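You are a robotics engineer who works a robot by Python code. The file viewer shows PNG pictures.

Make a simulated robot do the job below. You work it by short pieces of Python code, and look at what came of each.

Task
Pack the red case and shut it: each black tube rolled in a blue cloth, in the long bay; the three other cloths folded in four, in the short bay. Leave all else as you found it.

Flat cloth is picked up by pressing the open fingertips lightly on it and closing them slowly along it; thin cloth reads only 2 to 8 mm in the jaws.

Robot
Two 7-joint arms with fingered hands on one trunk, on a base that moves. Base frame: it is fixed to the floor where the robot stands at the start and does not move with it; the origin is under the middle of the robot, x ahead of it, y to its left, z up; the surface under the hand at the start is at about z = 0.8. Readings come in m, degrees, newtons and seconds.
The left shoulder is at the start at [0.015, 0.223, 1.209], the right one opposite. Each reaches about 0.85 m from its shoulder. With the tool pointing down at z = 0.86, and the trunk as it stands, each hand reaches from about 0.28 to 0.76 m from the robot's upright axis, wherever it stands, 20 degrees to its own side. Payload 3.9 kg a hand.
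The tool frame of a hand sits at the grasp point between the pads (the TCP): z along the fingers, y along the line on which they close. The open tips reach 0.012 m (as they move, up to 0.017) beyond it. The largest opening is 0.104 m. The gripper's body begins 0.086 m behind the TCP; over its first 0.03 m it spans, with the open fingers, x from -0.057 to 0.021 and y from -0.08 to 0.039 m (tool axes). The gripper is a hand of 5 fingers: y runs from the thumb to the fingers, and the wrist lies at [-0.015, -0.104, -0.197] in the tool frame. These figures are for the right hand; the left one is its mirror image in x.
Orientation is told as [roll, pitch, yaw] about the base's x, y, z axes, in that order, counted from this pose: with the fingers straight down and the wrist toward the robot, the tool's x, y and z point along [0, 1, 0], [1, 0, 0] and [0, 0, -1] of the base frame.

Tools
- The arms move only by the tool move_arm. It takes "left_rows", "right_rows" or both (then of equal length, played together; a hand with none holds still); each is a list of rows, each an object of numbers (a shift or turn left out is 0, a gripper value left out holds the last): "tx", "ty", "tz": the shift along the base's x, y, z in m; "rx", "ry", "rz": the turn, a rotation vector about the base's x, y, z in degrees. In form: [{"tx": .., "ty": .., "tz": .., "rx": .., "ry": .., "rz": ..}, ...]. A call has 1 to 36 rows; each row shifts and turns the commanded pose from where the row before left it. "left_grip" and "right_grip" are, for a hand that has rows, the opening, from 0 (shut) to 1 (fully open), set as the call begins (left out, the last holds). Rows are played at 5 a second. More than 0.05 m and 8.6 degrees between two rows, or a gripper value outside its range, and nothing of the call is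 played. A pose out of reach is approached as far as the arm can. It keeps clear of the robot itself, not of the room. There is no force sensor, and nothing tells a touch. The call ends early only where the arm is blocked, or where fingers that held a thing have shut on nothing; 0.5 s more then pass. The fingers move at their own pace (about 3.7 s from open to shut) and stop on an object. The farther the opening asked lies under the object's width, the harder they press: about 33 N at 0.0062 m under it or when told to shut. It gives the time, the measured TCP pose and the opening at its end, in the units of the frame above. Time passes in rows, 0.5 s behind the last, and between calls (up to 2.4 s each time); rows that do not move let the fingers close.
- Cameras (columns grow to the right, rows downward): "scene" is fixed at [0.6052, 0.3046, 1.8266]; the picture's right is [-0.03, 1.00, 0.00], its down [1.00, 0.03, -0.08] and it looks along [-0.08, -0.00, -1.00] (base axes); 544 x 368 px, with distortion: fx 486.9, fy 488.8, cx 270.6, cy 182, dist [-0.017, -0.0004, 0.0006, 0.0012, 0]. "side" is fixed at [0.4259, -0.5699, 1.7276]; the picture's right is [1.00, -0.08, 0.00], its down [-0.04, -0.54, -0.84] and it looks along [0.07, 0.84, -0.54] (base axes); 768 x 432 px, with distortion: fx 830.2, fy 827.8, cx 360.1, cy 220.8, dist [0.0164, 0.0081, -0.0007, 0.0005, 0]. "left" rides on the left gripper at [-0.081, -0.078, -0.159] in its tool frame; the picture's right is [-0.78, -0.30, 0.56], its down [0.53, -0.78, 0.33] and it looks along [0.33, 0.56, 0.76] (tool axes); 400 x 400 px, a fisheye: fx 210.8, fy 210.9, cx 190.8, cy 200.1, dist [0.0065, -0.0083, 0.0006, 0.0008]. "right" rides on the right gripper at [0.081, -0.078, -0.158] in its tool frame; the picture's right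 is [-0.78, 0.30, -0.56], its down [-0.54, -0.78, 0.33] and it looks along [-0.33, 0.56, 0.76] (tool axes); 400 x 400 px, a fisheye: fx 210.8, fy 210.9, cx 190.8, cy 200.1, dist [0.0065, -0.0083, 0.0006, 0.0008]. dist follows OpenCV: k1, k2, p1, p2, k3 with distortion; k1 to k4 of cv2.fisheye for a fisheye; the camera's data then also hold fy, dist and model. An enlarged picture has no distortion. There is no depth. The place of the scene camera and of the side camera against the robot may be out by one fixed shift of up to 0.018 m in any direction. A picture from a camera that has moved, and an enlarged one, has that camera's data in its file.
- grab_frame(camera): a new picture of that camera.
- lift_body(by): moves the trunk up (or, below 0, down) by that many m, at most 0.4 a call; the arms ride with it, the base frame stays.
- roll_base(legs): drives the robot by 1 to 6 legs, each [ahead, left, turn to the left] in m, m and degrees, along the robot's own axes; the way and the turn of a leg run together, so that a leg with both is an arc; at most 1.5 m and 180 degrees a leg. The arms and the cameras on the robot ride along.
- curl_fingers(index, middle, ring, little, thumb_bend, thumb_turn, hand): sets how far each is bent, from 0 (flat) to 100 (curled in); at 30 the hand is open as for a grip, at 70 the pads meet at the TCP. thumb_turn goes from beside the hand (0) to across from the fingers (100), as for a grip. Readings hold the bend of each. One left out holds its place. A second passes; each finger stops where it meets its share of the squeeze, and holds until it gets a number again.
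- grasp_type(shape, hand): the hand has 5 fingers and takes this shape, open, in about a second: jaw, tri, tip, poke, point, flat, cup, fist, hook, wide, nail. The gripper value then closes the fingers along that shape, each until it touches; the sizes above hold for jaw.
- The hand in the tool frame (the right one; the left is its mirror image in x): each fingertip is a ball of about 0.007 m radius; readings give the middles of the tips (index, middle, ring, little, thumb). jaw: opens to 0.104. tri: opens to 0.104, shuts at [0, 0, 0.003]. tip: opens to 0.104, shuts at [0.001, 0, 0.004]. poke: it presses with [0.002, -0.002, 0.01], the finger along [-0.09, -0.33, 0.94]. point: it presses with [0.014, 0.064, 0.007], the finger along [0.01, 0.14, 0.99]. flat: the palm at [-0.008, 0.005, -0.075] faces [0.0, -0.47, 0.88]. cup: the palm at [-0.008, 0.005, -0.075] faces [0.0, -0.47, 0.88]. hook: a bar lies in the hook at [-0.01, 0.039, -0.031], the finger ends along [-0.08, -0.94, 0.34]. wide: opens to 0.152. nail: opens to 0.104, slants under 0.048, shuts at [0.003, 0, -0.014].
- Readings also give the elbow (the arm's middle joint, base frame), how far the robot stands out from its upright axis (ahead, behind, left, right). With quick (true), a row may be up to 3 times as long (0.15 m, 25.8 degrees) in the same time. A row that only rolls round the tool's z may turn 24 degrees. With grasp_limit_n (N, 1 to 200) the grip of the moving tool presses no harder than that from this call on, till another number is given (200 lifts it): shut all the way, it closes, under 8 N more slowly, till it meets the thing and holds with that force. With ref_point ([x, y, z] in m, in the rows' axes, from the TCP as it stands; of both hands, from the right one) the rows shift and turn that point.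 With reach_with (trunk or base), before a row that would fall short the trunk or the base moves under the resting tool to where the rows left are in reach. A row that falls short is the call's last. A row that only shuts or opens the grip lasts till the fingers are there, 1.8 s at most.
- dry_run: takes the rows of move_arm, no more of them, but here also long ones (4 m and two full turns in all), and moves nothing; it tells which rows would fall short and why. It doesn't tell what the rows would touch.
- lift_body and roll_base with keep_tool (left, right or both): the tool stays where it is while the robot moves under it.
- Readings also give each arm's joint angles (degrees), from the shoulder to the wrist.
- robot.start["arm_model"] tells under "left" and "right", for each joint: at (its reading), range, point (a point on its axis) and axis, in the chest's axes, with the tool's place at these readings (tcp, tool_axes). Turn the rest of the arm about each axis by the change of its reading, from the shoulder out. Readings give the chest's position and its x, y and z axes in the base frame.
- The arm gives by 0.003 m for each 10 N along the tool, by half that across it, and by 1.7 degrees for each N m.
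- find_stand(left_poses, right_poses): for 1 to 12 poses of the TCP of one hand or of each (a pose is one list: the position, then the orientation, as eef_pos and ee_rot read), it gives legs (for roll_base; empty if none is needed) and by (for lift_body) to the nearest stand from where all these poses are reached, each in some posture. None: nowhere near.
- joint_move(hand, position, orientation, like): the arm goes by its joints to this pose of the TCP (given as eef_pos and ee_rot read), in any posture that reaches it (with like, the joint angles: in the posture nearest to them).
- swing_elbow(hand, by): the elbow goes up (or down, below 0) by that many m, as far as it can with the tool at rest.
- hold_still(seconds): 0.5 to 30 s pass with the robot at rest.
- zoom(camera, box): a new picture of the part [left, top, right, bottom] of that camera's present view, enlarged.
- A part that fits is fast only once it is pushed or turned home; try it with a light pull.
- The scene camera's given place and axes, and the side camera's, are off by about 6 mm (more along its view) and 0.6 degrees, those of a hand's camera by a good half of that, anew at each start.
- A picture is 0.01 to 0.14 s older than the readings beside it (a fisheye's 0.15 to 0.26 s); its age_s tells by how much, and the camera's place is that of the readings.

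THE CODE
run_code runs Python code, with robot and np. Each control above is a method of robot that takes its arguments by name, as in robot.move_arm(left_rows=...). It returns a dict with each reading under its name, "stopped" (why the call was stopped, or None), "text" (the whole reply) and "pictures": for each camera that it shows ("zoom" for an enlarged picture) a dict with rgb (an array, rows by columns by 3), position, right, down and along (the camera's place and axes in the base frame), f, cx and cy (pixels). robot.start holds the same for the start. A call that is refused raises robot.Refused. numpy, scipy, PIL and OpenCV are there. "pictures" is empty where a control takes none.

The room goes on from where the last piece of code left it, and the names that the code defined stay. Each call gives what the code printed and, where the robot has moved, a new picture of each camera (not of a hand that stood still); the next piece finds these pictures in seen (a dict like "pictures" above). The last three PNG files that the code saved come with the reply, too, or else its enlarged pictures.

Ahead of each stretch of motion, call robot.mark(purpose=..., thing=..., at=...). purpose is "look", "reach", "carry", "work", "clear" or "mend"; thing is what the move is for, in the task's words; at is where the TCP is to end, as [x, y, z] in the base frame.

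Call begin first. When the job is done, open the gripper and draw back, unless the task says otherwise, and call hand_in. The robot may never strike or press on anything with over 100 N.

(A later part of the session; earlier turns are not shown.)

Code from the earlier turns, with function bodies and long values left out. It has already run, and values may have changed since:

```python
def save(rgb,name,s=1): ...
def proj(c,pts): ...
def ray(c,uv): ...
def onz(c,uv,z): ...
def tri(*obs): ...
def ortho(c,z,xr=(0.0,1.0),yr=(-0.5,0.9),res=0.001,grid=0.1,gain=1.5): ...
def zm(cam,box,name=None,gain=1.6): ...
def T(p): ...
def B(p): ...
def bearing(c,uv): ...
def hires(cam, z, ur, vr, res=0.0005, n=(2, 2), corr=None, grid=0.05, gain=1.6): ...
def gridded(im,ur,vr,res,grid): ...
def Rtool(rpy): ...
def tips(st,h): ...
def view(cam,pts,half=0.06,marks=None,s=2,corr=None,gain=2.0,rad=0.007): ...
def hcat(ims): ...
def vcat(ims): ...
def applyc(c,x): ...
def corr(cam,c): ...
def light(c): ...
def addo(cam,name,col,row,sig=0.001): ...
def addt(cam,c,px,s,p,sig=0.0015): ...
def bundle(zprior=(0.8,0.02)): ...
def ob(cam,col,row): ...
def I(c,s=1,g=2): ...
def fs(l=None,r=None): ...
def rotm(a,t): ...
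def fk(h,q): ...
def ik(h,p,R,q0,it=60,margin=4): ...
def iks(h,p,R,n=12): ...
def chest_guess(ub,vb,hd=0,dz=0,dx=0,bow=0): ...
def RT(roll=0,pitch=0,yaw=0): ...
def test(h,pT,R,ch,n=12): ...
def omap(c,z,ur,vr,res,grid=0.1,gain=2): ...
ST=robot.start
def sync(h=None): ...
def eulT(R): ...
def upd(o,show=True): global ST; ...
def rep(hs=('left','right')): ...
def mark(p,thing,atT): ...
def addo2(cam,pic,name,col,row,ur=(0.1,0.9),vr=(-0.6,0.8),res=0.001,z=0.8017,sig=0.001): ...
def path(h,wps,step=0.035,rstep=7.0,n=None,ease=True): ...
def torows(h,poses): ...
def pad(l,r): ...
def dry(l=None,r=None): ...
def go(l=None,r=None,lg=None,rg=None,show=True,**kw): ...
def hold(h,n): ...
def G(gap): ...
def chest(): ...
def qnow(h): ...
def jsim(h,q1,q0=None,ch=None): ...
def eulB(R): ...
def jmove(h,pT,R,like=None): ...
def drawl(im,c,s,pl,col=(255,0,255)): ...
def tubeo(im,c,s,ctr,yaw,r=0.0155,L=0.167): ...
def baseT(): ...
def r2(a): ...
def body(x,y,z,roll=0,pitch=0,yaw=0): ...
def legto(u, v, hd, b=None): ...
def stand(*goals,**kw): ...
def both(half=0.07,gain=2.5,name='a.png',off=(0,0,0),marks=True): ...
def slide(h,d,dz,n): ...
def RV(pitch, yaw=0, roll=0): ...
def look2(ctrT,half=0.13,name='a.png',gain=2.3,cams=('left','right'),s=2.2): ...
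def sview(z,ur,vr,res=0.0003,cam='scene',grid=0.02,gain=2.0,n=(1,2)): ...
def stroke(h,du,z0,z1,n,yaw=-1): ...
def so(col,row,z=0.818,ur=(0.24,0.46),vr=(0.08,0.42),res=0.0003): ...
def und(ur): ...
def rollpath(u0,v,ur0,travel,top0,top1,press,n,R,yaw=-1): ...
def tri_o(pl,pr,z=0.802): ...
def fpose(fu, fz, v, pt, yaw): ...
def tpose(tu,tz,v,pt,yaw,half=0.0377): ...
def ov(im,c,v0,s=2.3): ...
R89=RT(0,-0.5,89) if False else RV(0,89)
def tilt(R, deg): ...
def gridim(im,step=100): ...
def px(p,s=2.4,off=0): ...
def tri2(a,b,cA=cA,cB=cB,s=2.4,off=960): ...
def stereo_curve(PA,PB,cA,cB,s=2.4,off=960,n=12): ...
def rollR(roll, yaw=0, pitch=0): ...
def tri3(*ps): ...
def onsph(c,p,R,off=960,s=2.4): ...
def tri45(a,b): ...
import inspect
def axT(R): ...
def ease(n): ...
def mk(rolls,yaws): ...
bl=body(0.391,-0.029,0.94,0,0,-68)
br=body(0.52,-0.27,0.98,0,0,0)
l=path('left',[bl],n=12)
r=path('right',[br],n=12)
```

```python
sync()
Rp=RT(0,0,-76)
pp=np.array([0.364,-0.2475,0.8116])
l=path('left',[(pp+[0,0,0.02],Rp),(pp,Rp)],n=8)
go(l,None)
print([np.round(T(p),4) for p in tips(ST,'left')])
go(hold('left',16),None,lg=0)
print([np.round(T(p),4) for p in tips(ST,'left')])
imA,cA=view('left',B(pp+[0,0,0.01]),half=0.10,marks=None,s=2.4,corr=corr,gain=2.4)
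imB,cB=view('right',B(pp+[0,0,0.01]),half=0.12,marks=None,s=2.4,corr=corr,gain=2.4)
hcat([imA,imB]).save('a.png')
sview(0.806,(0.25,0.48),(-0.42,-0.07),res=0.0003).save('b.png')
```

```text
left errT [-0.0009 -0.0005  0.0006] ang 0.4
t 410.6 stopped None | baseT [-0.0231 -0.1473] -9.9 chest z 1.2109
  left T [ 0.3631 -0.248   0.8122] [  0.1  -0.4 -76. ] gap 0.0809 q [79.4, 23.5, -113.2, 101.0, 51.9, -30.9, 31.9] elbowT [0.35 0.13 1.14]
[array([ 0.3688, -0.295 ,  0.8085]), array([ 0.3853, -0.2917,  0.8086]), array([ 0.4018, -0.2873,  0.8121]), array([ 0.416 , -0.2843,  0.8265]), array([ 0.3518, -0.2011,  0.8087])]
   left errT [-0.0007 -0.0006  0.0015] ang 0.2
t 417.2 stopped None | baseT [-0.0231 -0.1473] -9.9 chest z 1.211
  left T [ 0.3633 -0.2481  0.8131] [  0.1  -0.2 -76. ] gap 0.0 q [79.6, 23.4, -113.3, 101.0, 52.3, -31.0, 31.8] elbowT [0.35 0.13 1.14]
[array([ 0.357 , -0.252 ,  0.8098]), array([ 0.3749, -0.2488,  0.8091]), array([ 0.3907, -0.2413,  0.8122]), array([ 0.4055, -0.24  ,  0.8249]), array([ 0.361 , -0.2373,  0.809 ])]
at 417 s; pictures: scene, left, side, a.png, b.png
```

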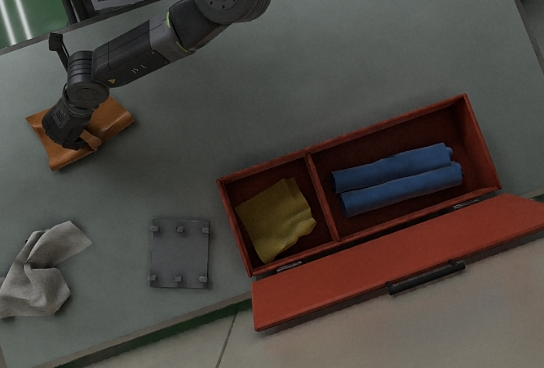

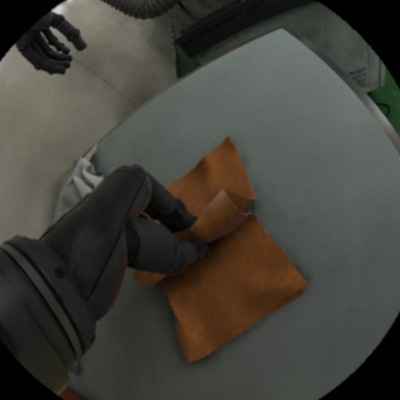

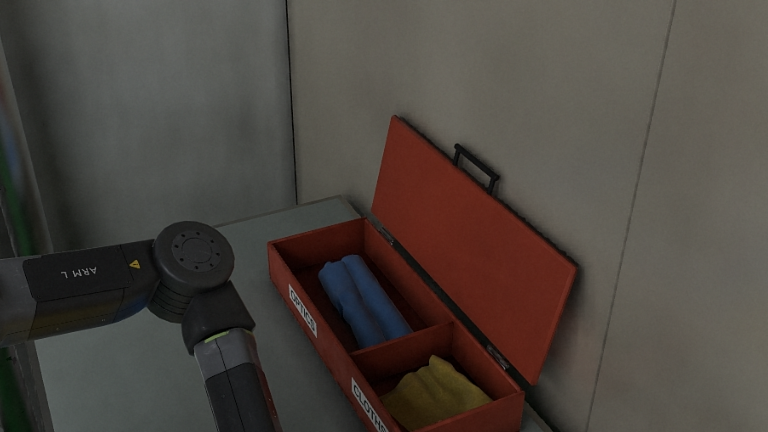

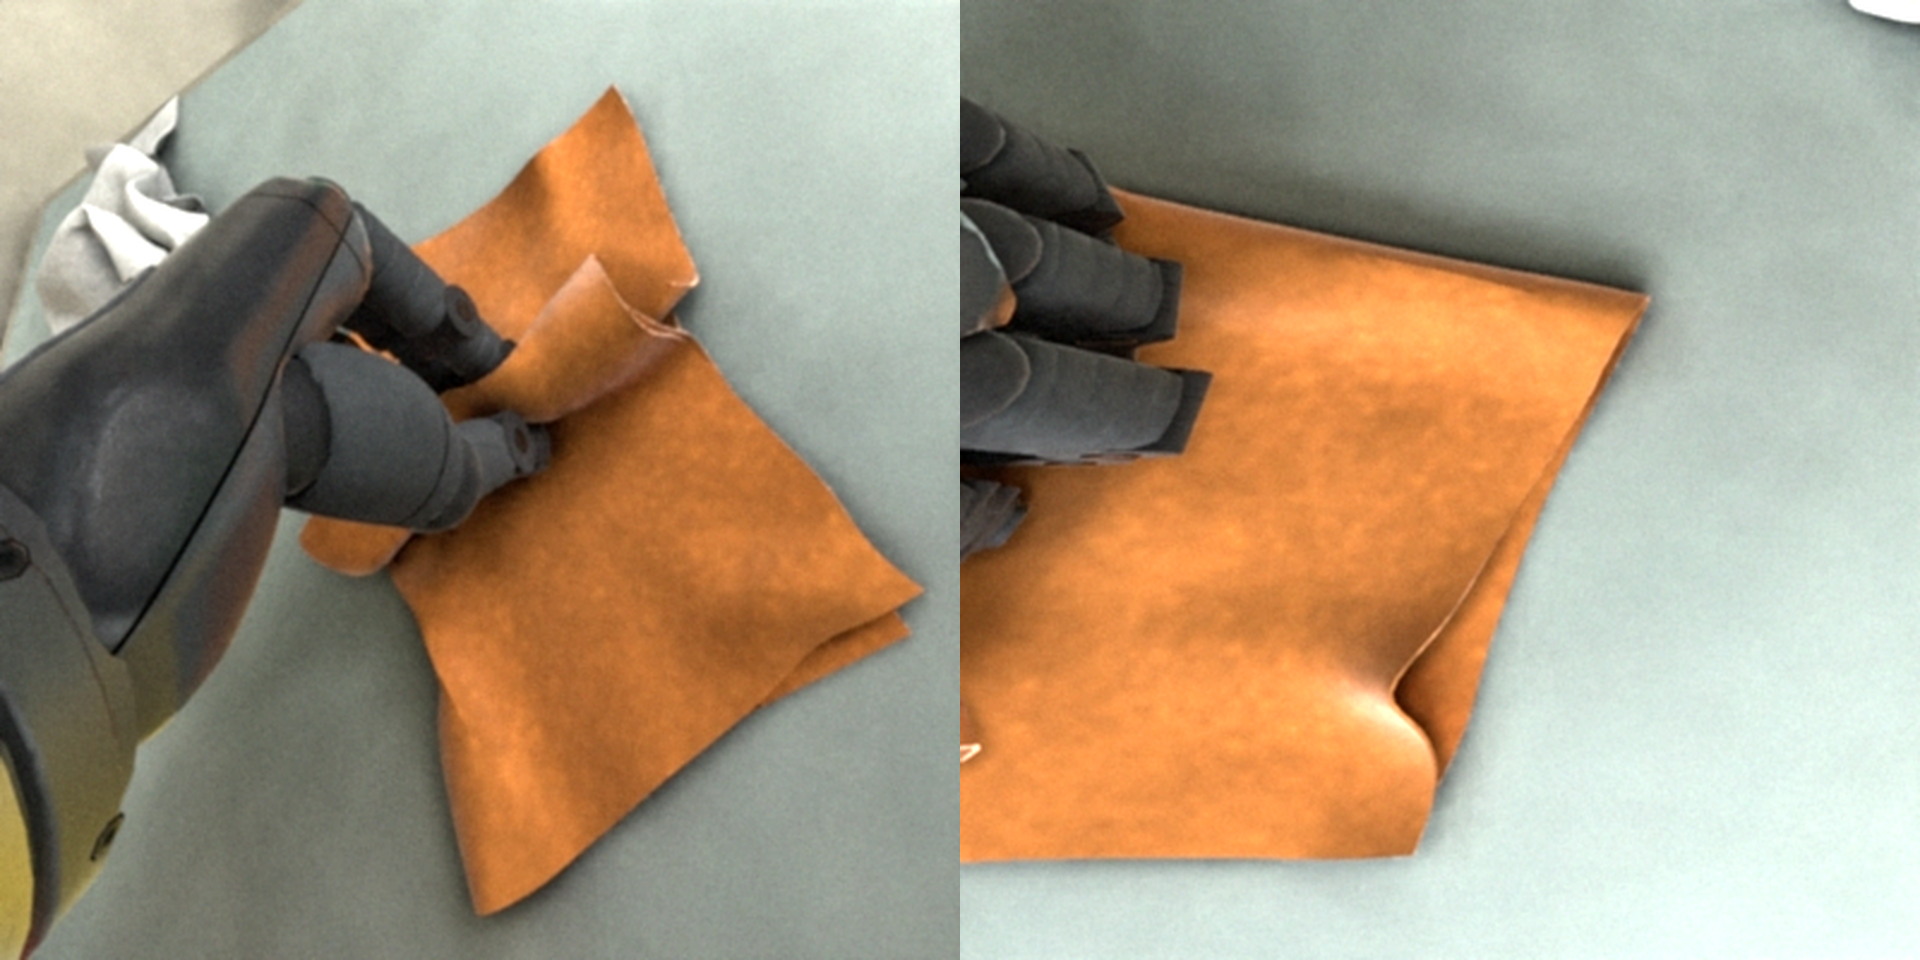

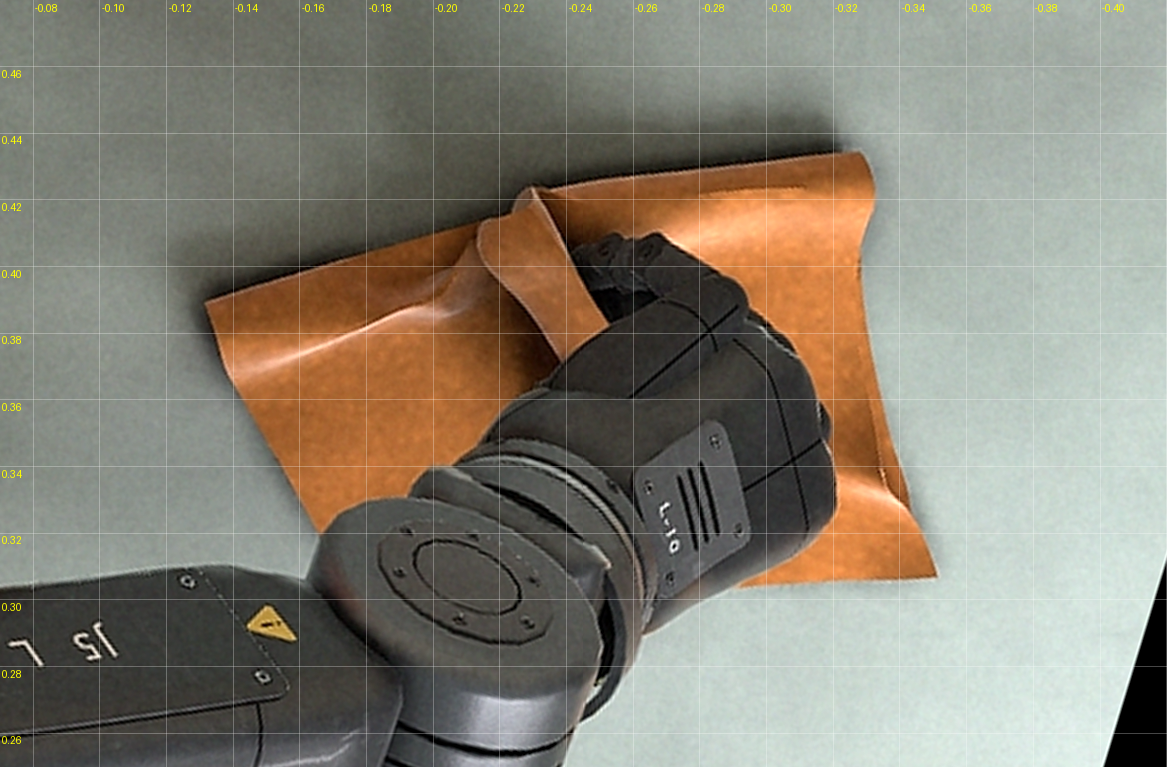

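```python
mark('carry','orange cloth',[0.722,0.095,0.835])
l=path('left',[(pp+[0,0,0.065],Rp)],n=6)
go(l,None)
imA,cA=view('left',B(pp+[0,0,0.03]),half=0.10,marks=None,s=2.4,corr=corr,gain=2.4)
imB,cB=view('right',B(pp+[0,0,0.03]),half=0.12,marks=None,s=2.4,corr=corr,gain=2.4)
hcat([imA,imB]).save('a.png')
```

```text
left errT [-0.0002  0.0006  0.0003] ang 0.2
t 419.7 stopped None | baseT [-0.0231 -0.1473] -9.9 chest z 1.211
  left T [ 0.3638 -0.2469  0.8769] [  0.1  -0.2 -76. ] gap 0.0 q [87.1, 25.6, -110.9, 107.3, 60.3, -35.3, 30.2] elbowT [0.35 0.14 1.18]
at 420 s; pictures: scene, left, side, a.png
```

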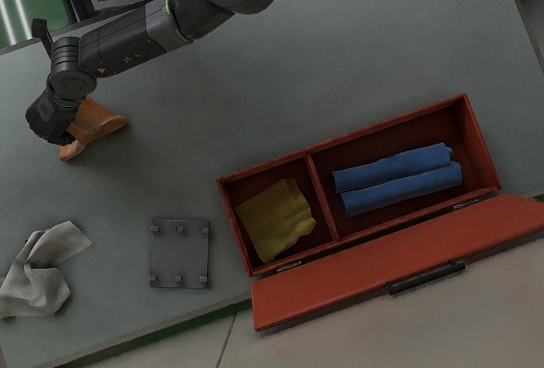

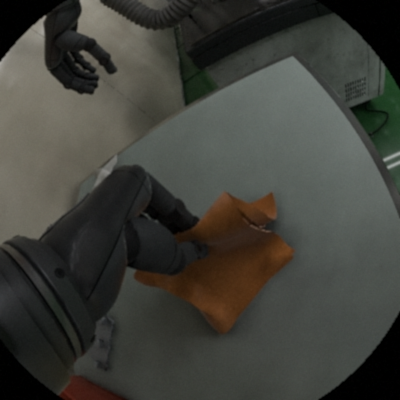

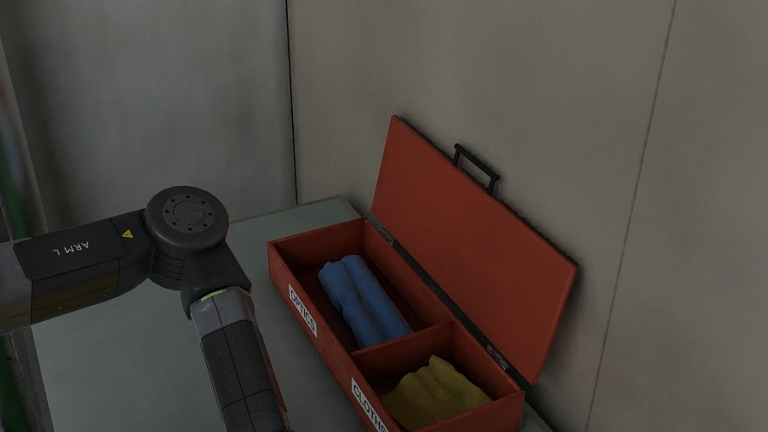

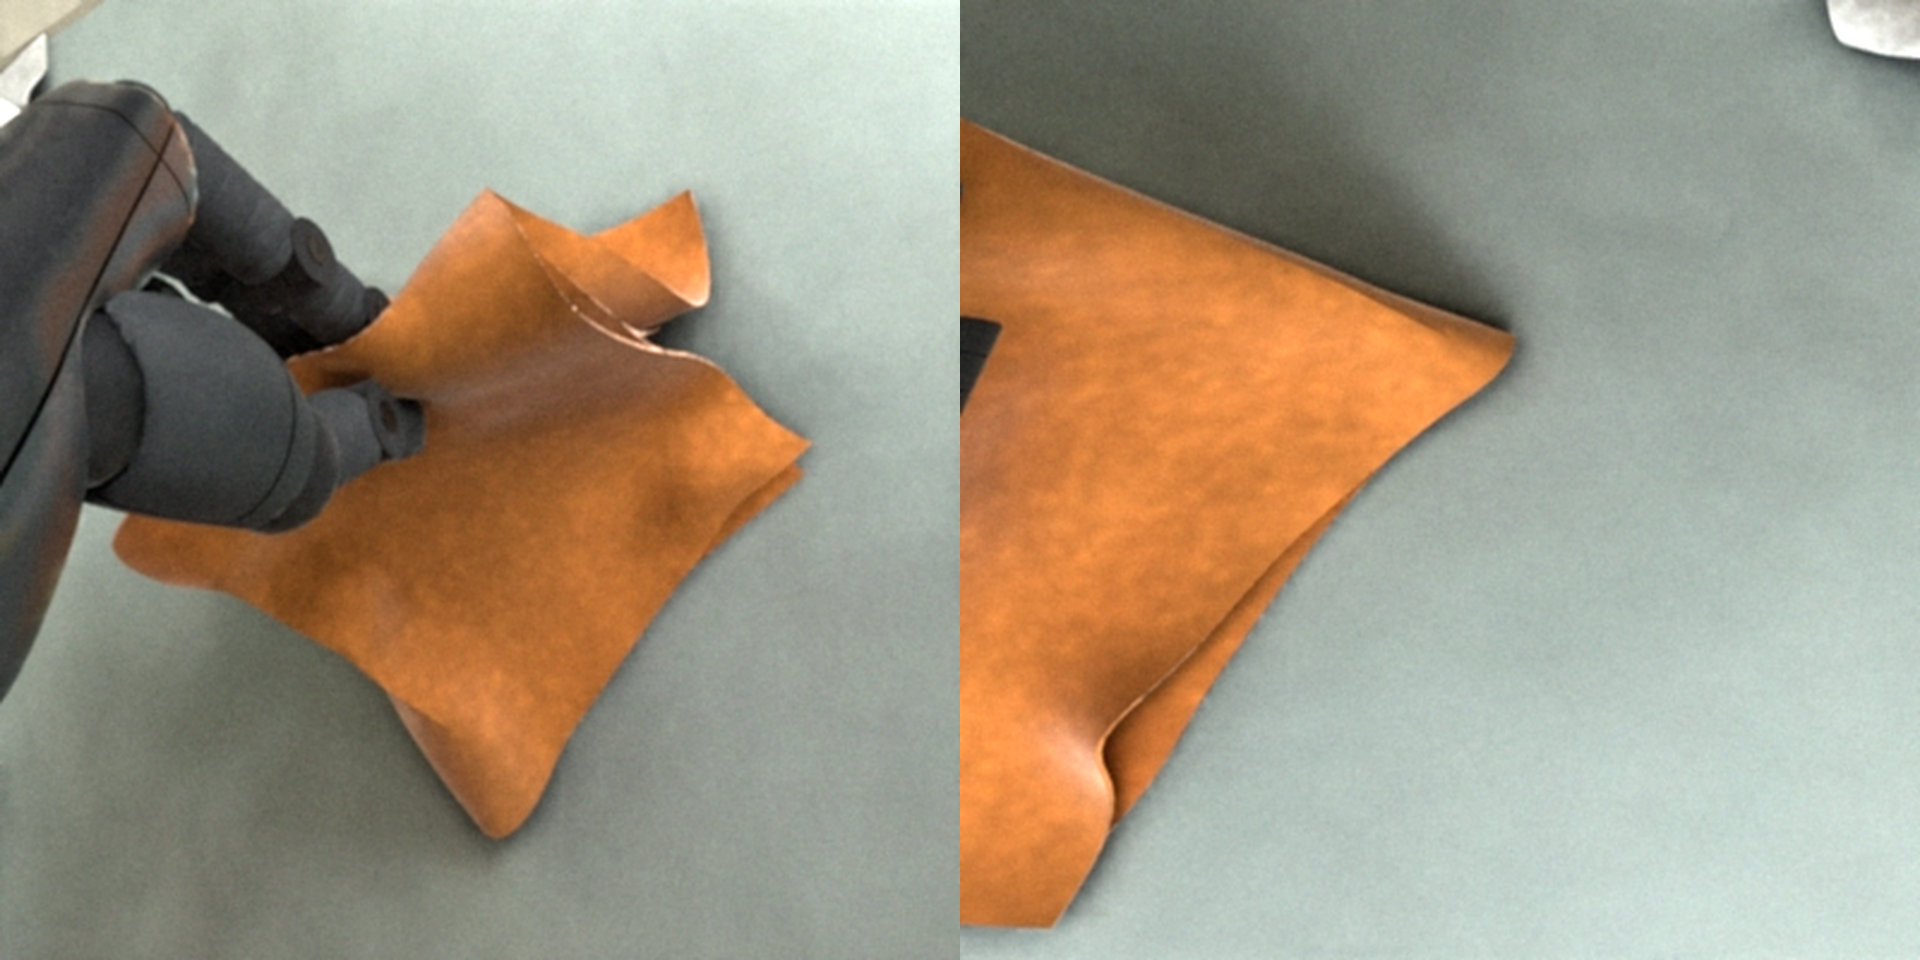

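```python
l=path('left',[((0.375,-0.235,0.95),RT(0,0,-72)),((0.47,-0.07,1.015),RT(0,0,-38)),((0.575,0.06,1.02),RT(0,0,-8)),((0.615,0.09,1.005),RT(0,0,0))],n=22)
if dry(l,None):
    go(l,None)
    c_=np.array([0.615,0.09,0.95])
    imA,cA=view('left',B(c_),half=0.11,marks=None,s=2.4,corr=corr,gain=2.4)
    imB,cB=view('side',B(c_),half=0.10,marks=None,s=2.0,corr=corr,gain=2.4)
    imA.save('a.png'); imB.save('b.png')
    imC,cC=view('scene',B(c_),half=0.12,marks=None,s=2.0,corr=corr,gain=2.4); imC.save('c.png')
```

```text
DRY 22 rows: every row is in reach
   left errT [-0.0003  0.0007  0.0005] ang 0.3
t 425.6 stopped None | baseT [-0.0231 -0.1473] -9.9 chest z 1.2116
  left T [0.6147 0.0907 1.0055] [ 0.2 -0.2 -0. ] gap 0.0 q [103.3, 55.0, -109.2, 89.3, 67.4, -55.7, 53.8] elbowT [0.27 0.29 1.25]
at 426 s; pictures: scene, left, side, a.png, b.png, c.png
```

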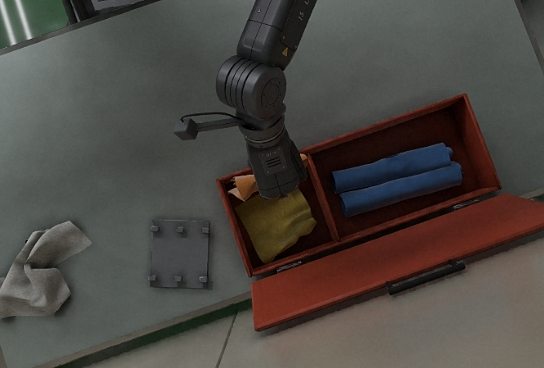

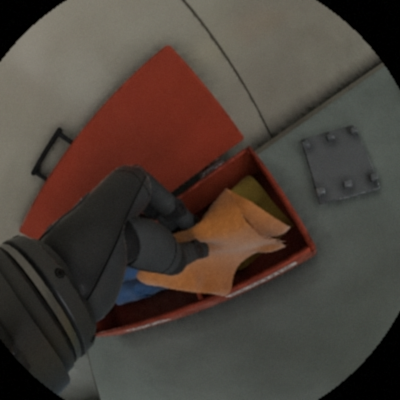

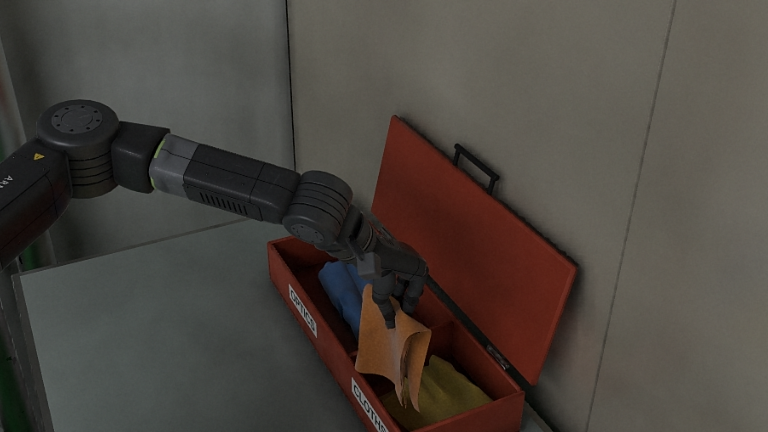

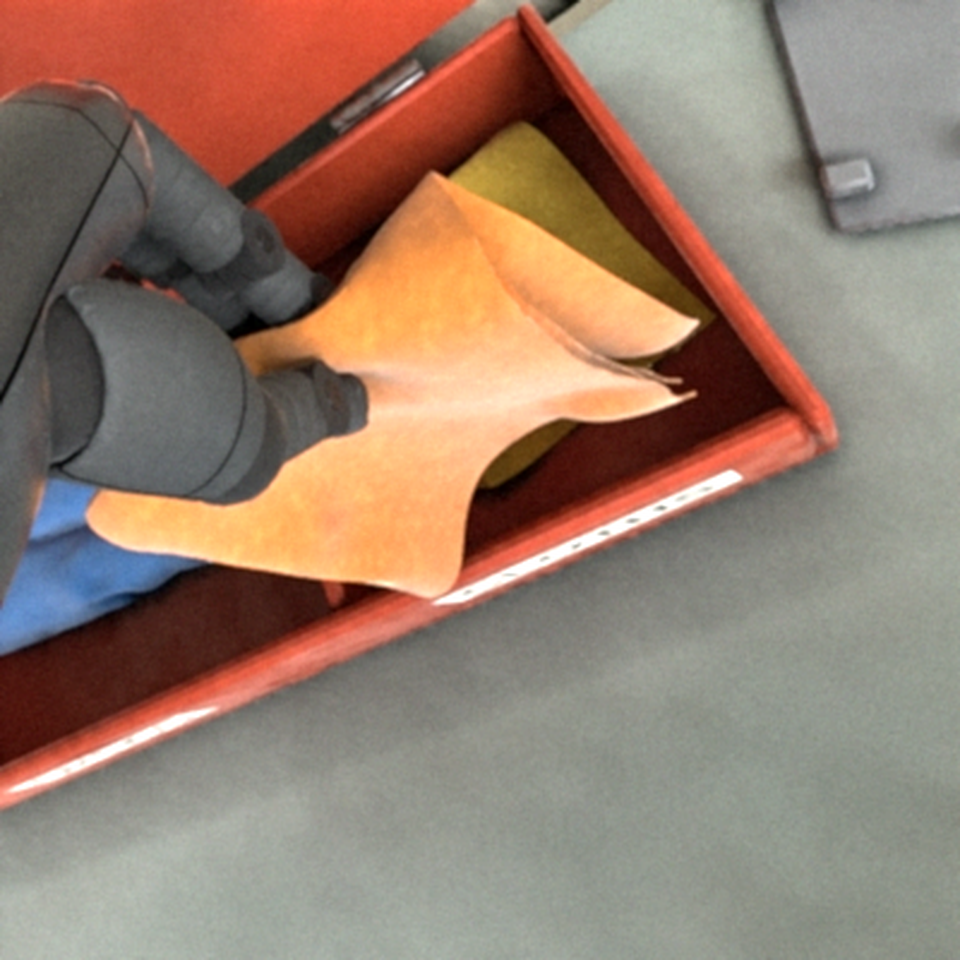

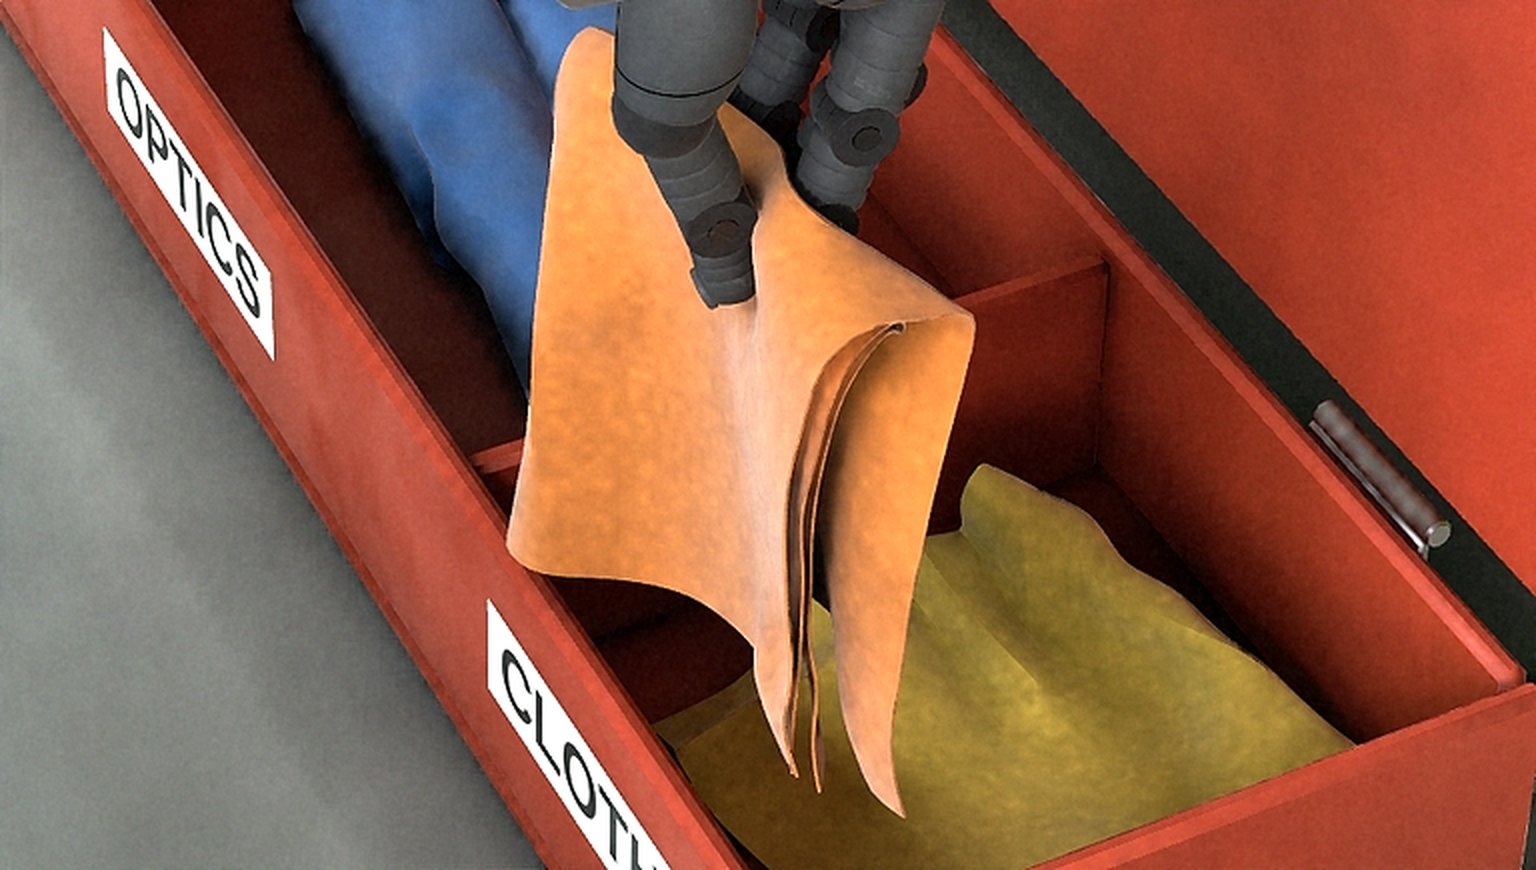

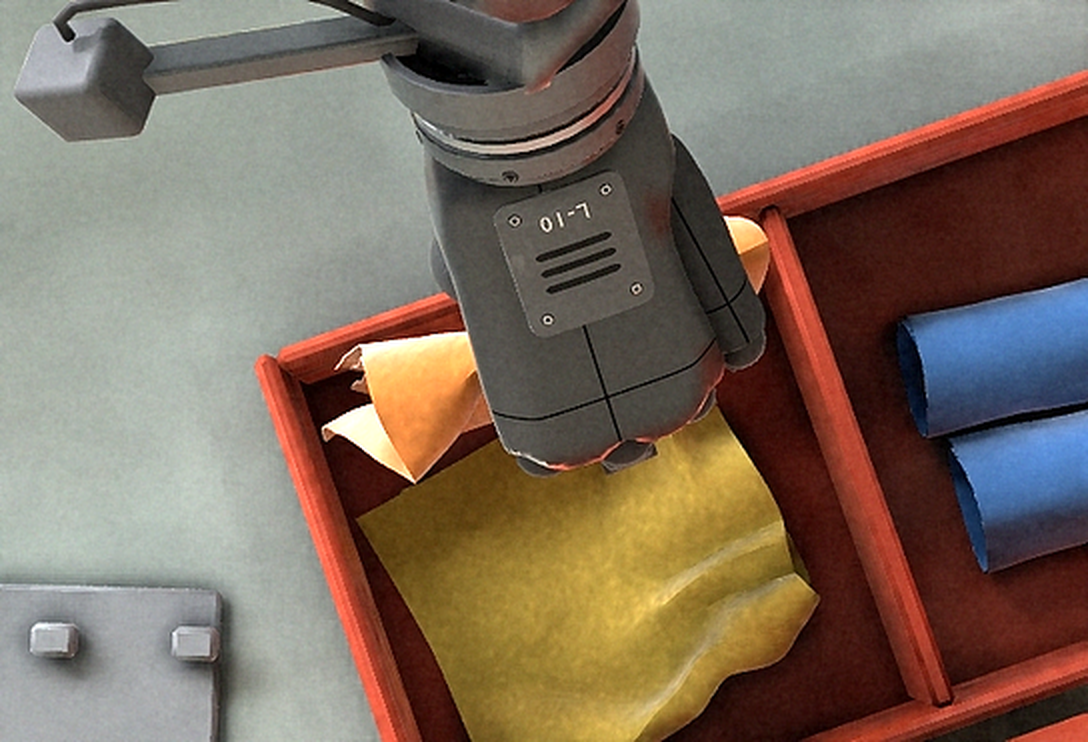

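```python
def tr(a,ca,sa,b,cb,sb):
    return tri2((a[0]*2.4/sa,a[1]*2.4/sa),(b[0]*2.4/sb,b[1]*2.4/sb),ca,cb,2.4,0)
print('LL',tr((438,594),cA,2.4,(514,556),cB,2.0))
print('R1',tr((695,395),cA,2.4,(797,776),cB,2.0))
print('R3',tr((698,322),cA,2.4,(903,817),cB,2.0))
print('topR',tr((435,172),cA,2.4,(973,316),cB,2.0))
print('topL',tr((88,515),cA,2.4,(590,28),cB,2.0))
```

```text
LL (array([0.5697, 0.1314, 0.8975]), [0.0003, 0.0003])
R1 (array([0.5871, 0.0241, 0.9163]), [0.0001, 0.0001])
R3 (array([0.6077, 0.0124, 0.9055]), [0.0003, 0.0003])
topR (array([0.6347, 0.0393, 1.0174]), [0.0002, 0.0002])
topL (array([0.6013, 0.1552, 1.026 ]), [0.0005, 0.0005])
at 426 s; pictures: none, as the robot has not moved
```

```python
sync()
v_=0.094
wp=[((0.633,v_,0.995),RT(0,0,-13)),((0.635,v_,0.95),RT(0,0,-13)),((0.639,v_,0.925),RT(0,0,-13)),((0.655,v_,0.903),RT(0,0,-13)),((0.677,v_,0.875),RV(-2,-13)),((0.693,v_,0.854),RV(-4,-13)),((0.702,v_,0.840),RV(-6,-13))]
l=path('left',wp,n=20)
if dry(l,None):
    go(l,None)
    c_=np.array([0.67,0.09,0.83])
    imA,cA=view('left',B(c_),half=0.10,marks=None,s=2.4,corr=corr,gain=2.4)
    imB,cB=view('side',B(c_),half=0.10,marks=None,s=2.0,corr=corr,gain=2.4)
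    imA.save('a.png'); imB.save('b.png')
```

```text
DRY 20 rows: every row is in reach
   left errT [-0.0005 -0.0004 -0.0003] ang 0.2
t 430.1 stopped None | baseT [-0.0231 -0.1473] -9.9 chest z 1.2116
  left T [0.7015 0.0936 0.8397] [  1.4  -5.7 -13.2] gap 0.0 q [79.0, 39.6, -106.4, 52.6, 79.3, -24.2, 22.6] elbowT [0.32 0.22 1.15]
at 430 s; pictures: scene, left, side, a.png, b.png
```

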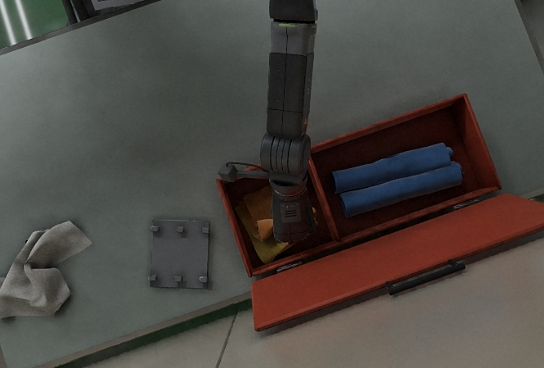

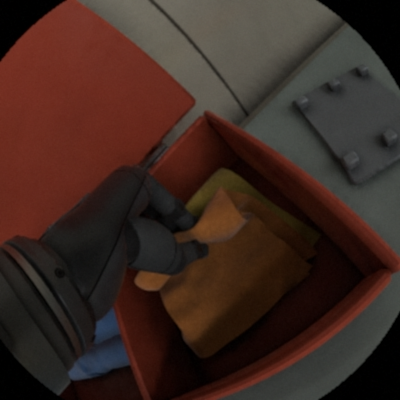

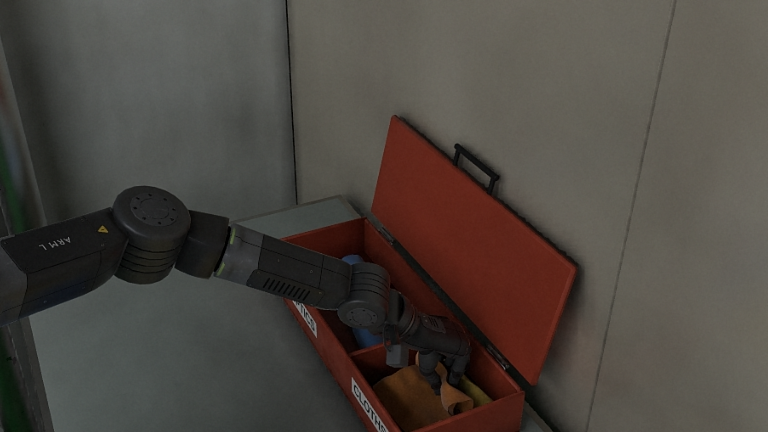

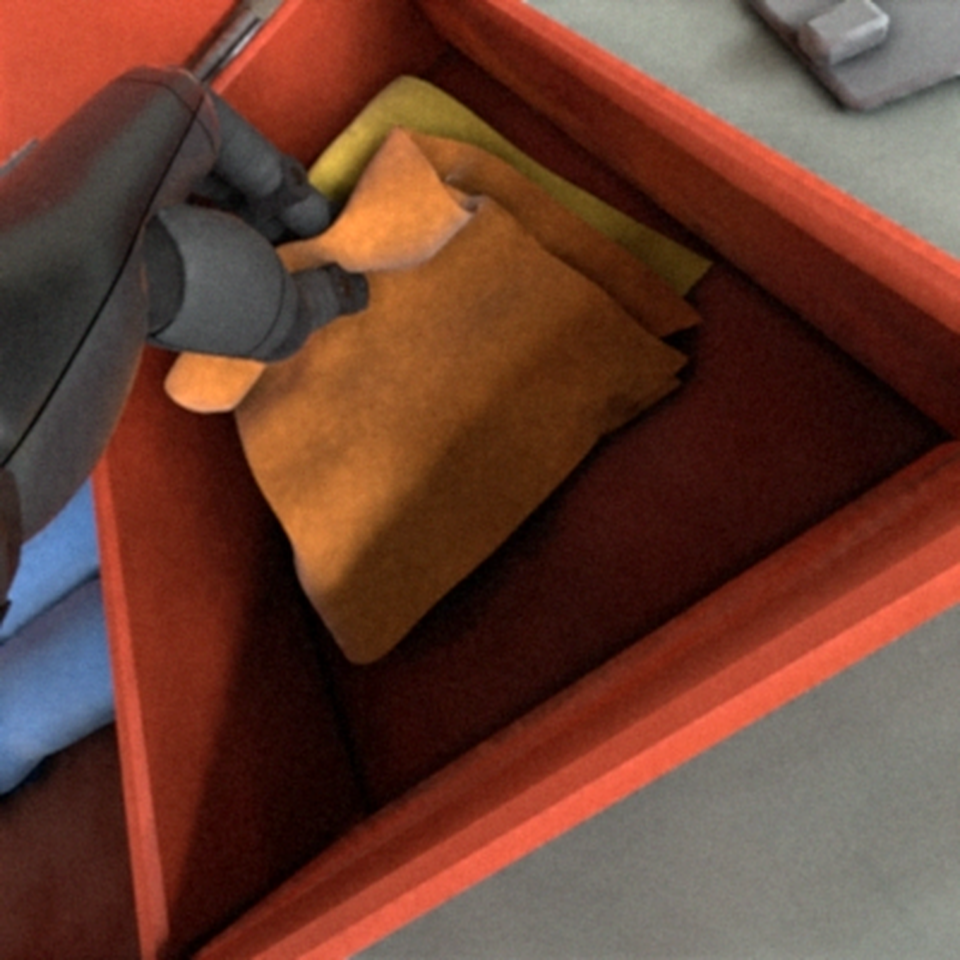

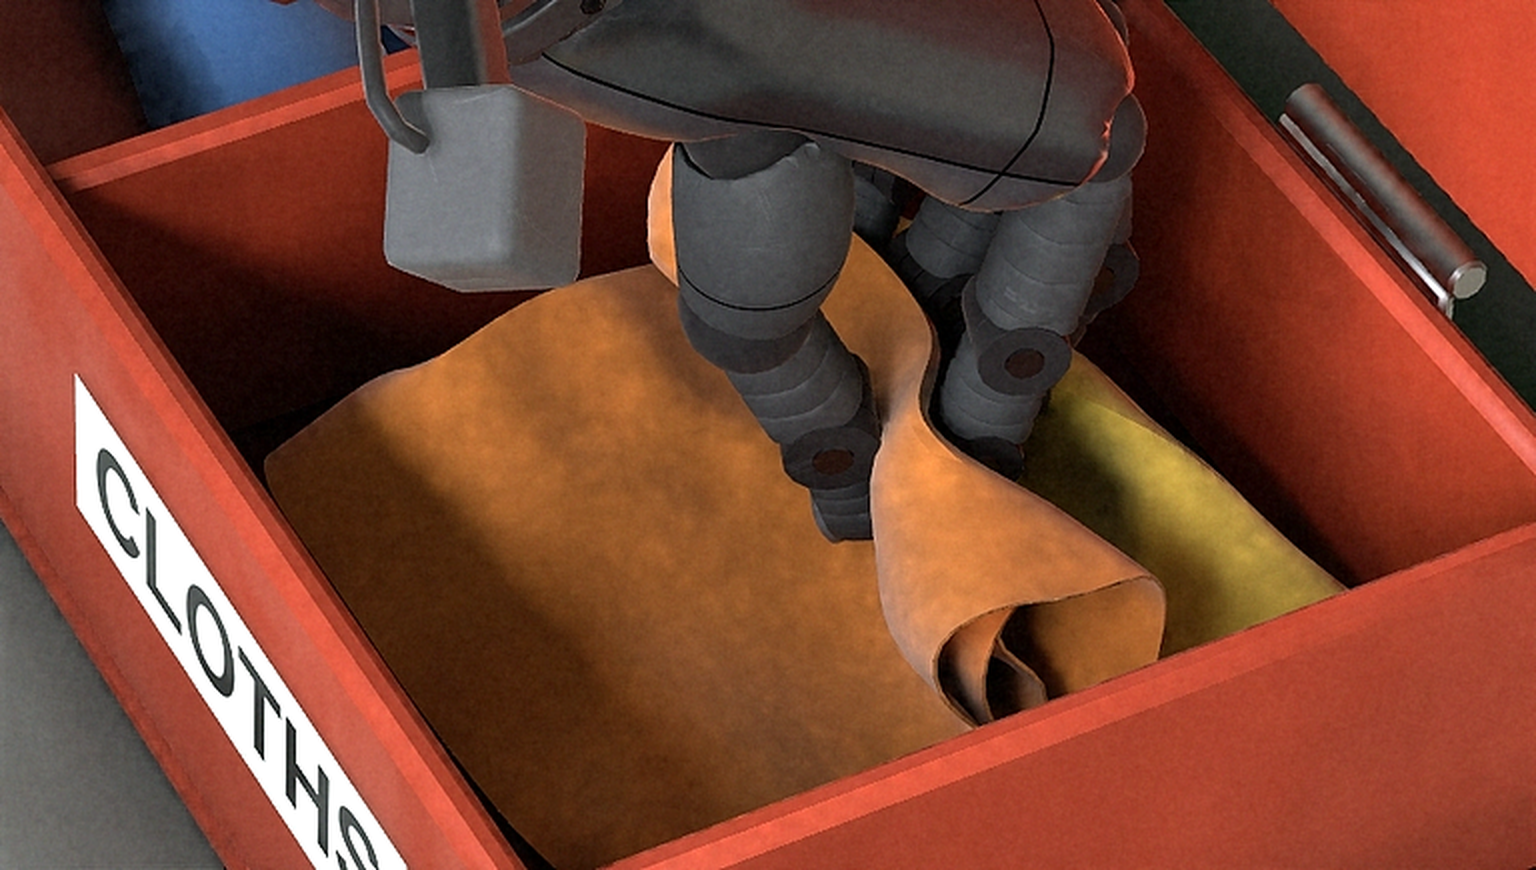

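```python
sync()
mark('clear','orange cloth',[0.62,0.03,0.98])
l=path('left',[((0.707,0.093,0.840),RV(-9,-13))],n=3)
go(l+[l[-1]],None,lg=G(0.022),show=False)
l=path('left',[((0.716,0.091,0.856),RV(-14,-12)),((0.724,0.09,0.876),RV(-16,-11)),((0.715,0.085,0.91),RV(-14,-10)),((0.67,0.06,0.955),RV(-8,-8)),((0.58,0.0,0.985),RV(0,-10))],n=12)
if dry(l,None):
    go(l,None)
    c_=np.array([0.67,0.09,0.83])
    imB,cB=view('side',B(c_),half=0.10,marks=None,s=2.0,corr=corr,gain=2.4); imB.save('b.png')
    sview(0.83,(0.55,0.80),(-0.03,0.22),res=0.0003).save('a.png')
```

```text
DRY 12 rows: every row is in reach
   left errT [ 0.0003 -0.0002 -0.0001] ang 0.3
t 434.6 stopped None | baseT [-0.0231 -0.1473] -9.9 chest z 1.2114
  left T [ 0.5803 -0.0002  0.9849] [ 0.  -0.2 -9.8] gap 0.0224 q [97.9, 50.0, -104.7, 97.0, 61.8, -56.7, 58.3] elbowT [0.29 0.27 1.23]
at 435 s; pictures: scene, left, side, b.png, a.png
```

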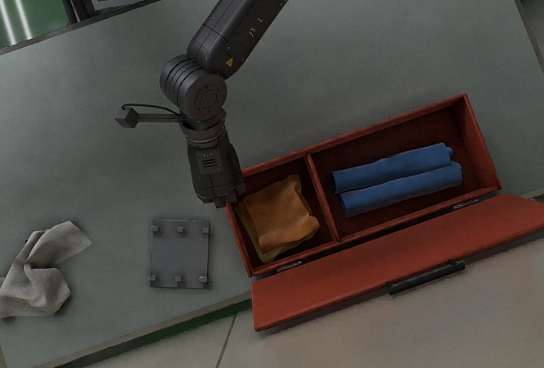

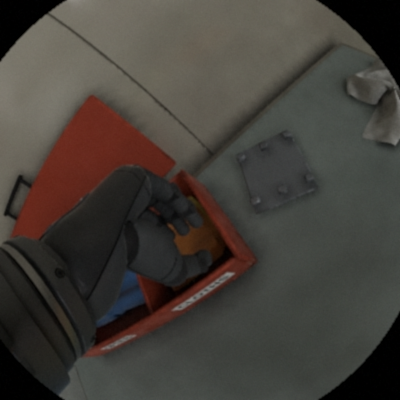

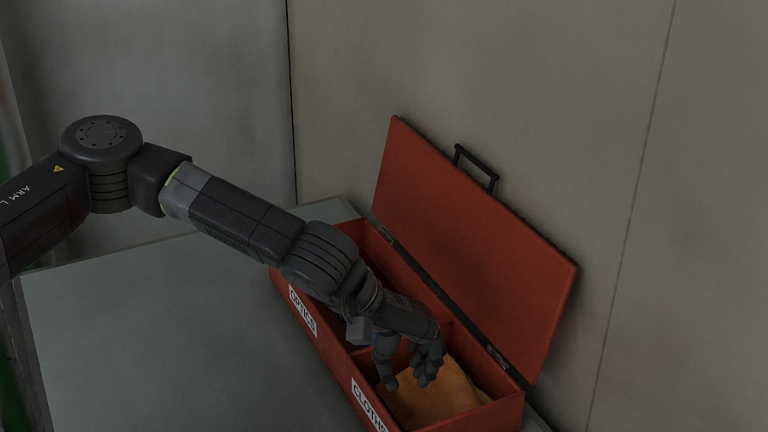

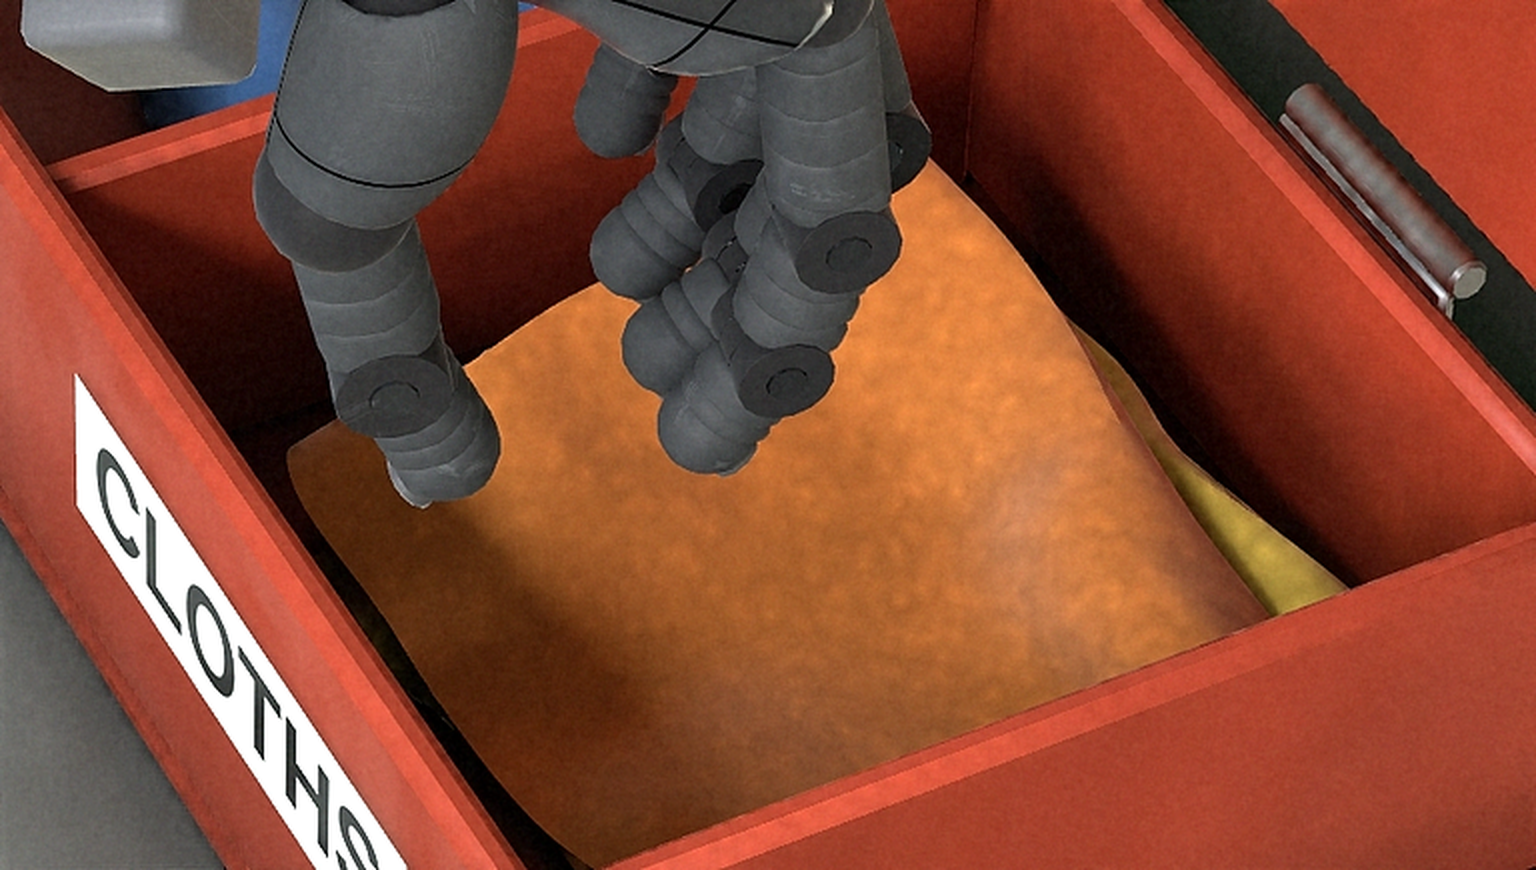

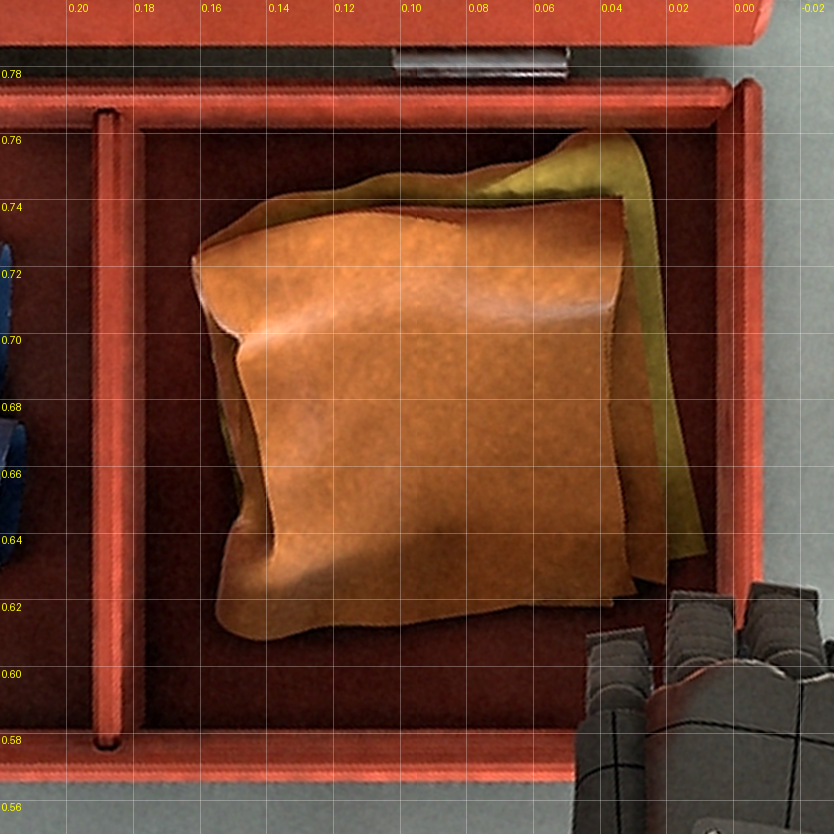

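```python
cw=np.array([0.63,-0.42,0.815])
imA,cA=view('left',B(cw),half=0.14,marks=None,s=2.4,corr=corr,gain=2.0)
imB,cB=view('right',B(cw),half=0.14,marks=None,s=2.4,corr=corr,gain=2.0)
hcat([imA,imB]).save('a.png')
imC,cC=view('scene',B(cw+[0,0.03,0]),half=0.11,marks=None,s=2.4,corr=corr,gain=1.7); imC.save('b.png')
sview(0.806,(0.50,0.76),(-0.58,-0.26),res=0.0003,cam='right',gain=2.0).save('c.png')
print(np.round(T(cA['position']),3),np.round(T(cB['position']),3))
```

```text
[ 0.488 -0.068  1.147] [ 0.381 -0.407  1.141]
at 435 s; pictures: a.png, b.png, c.png
```

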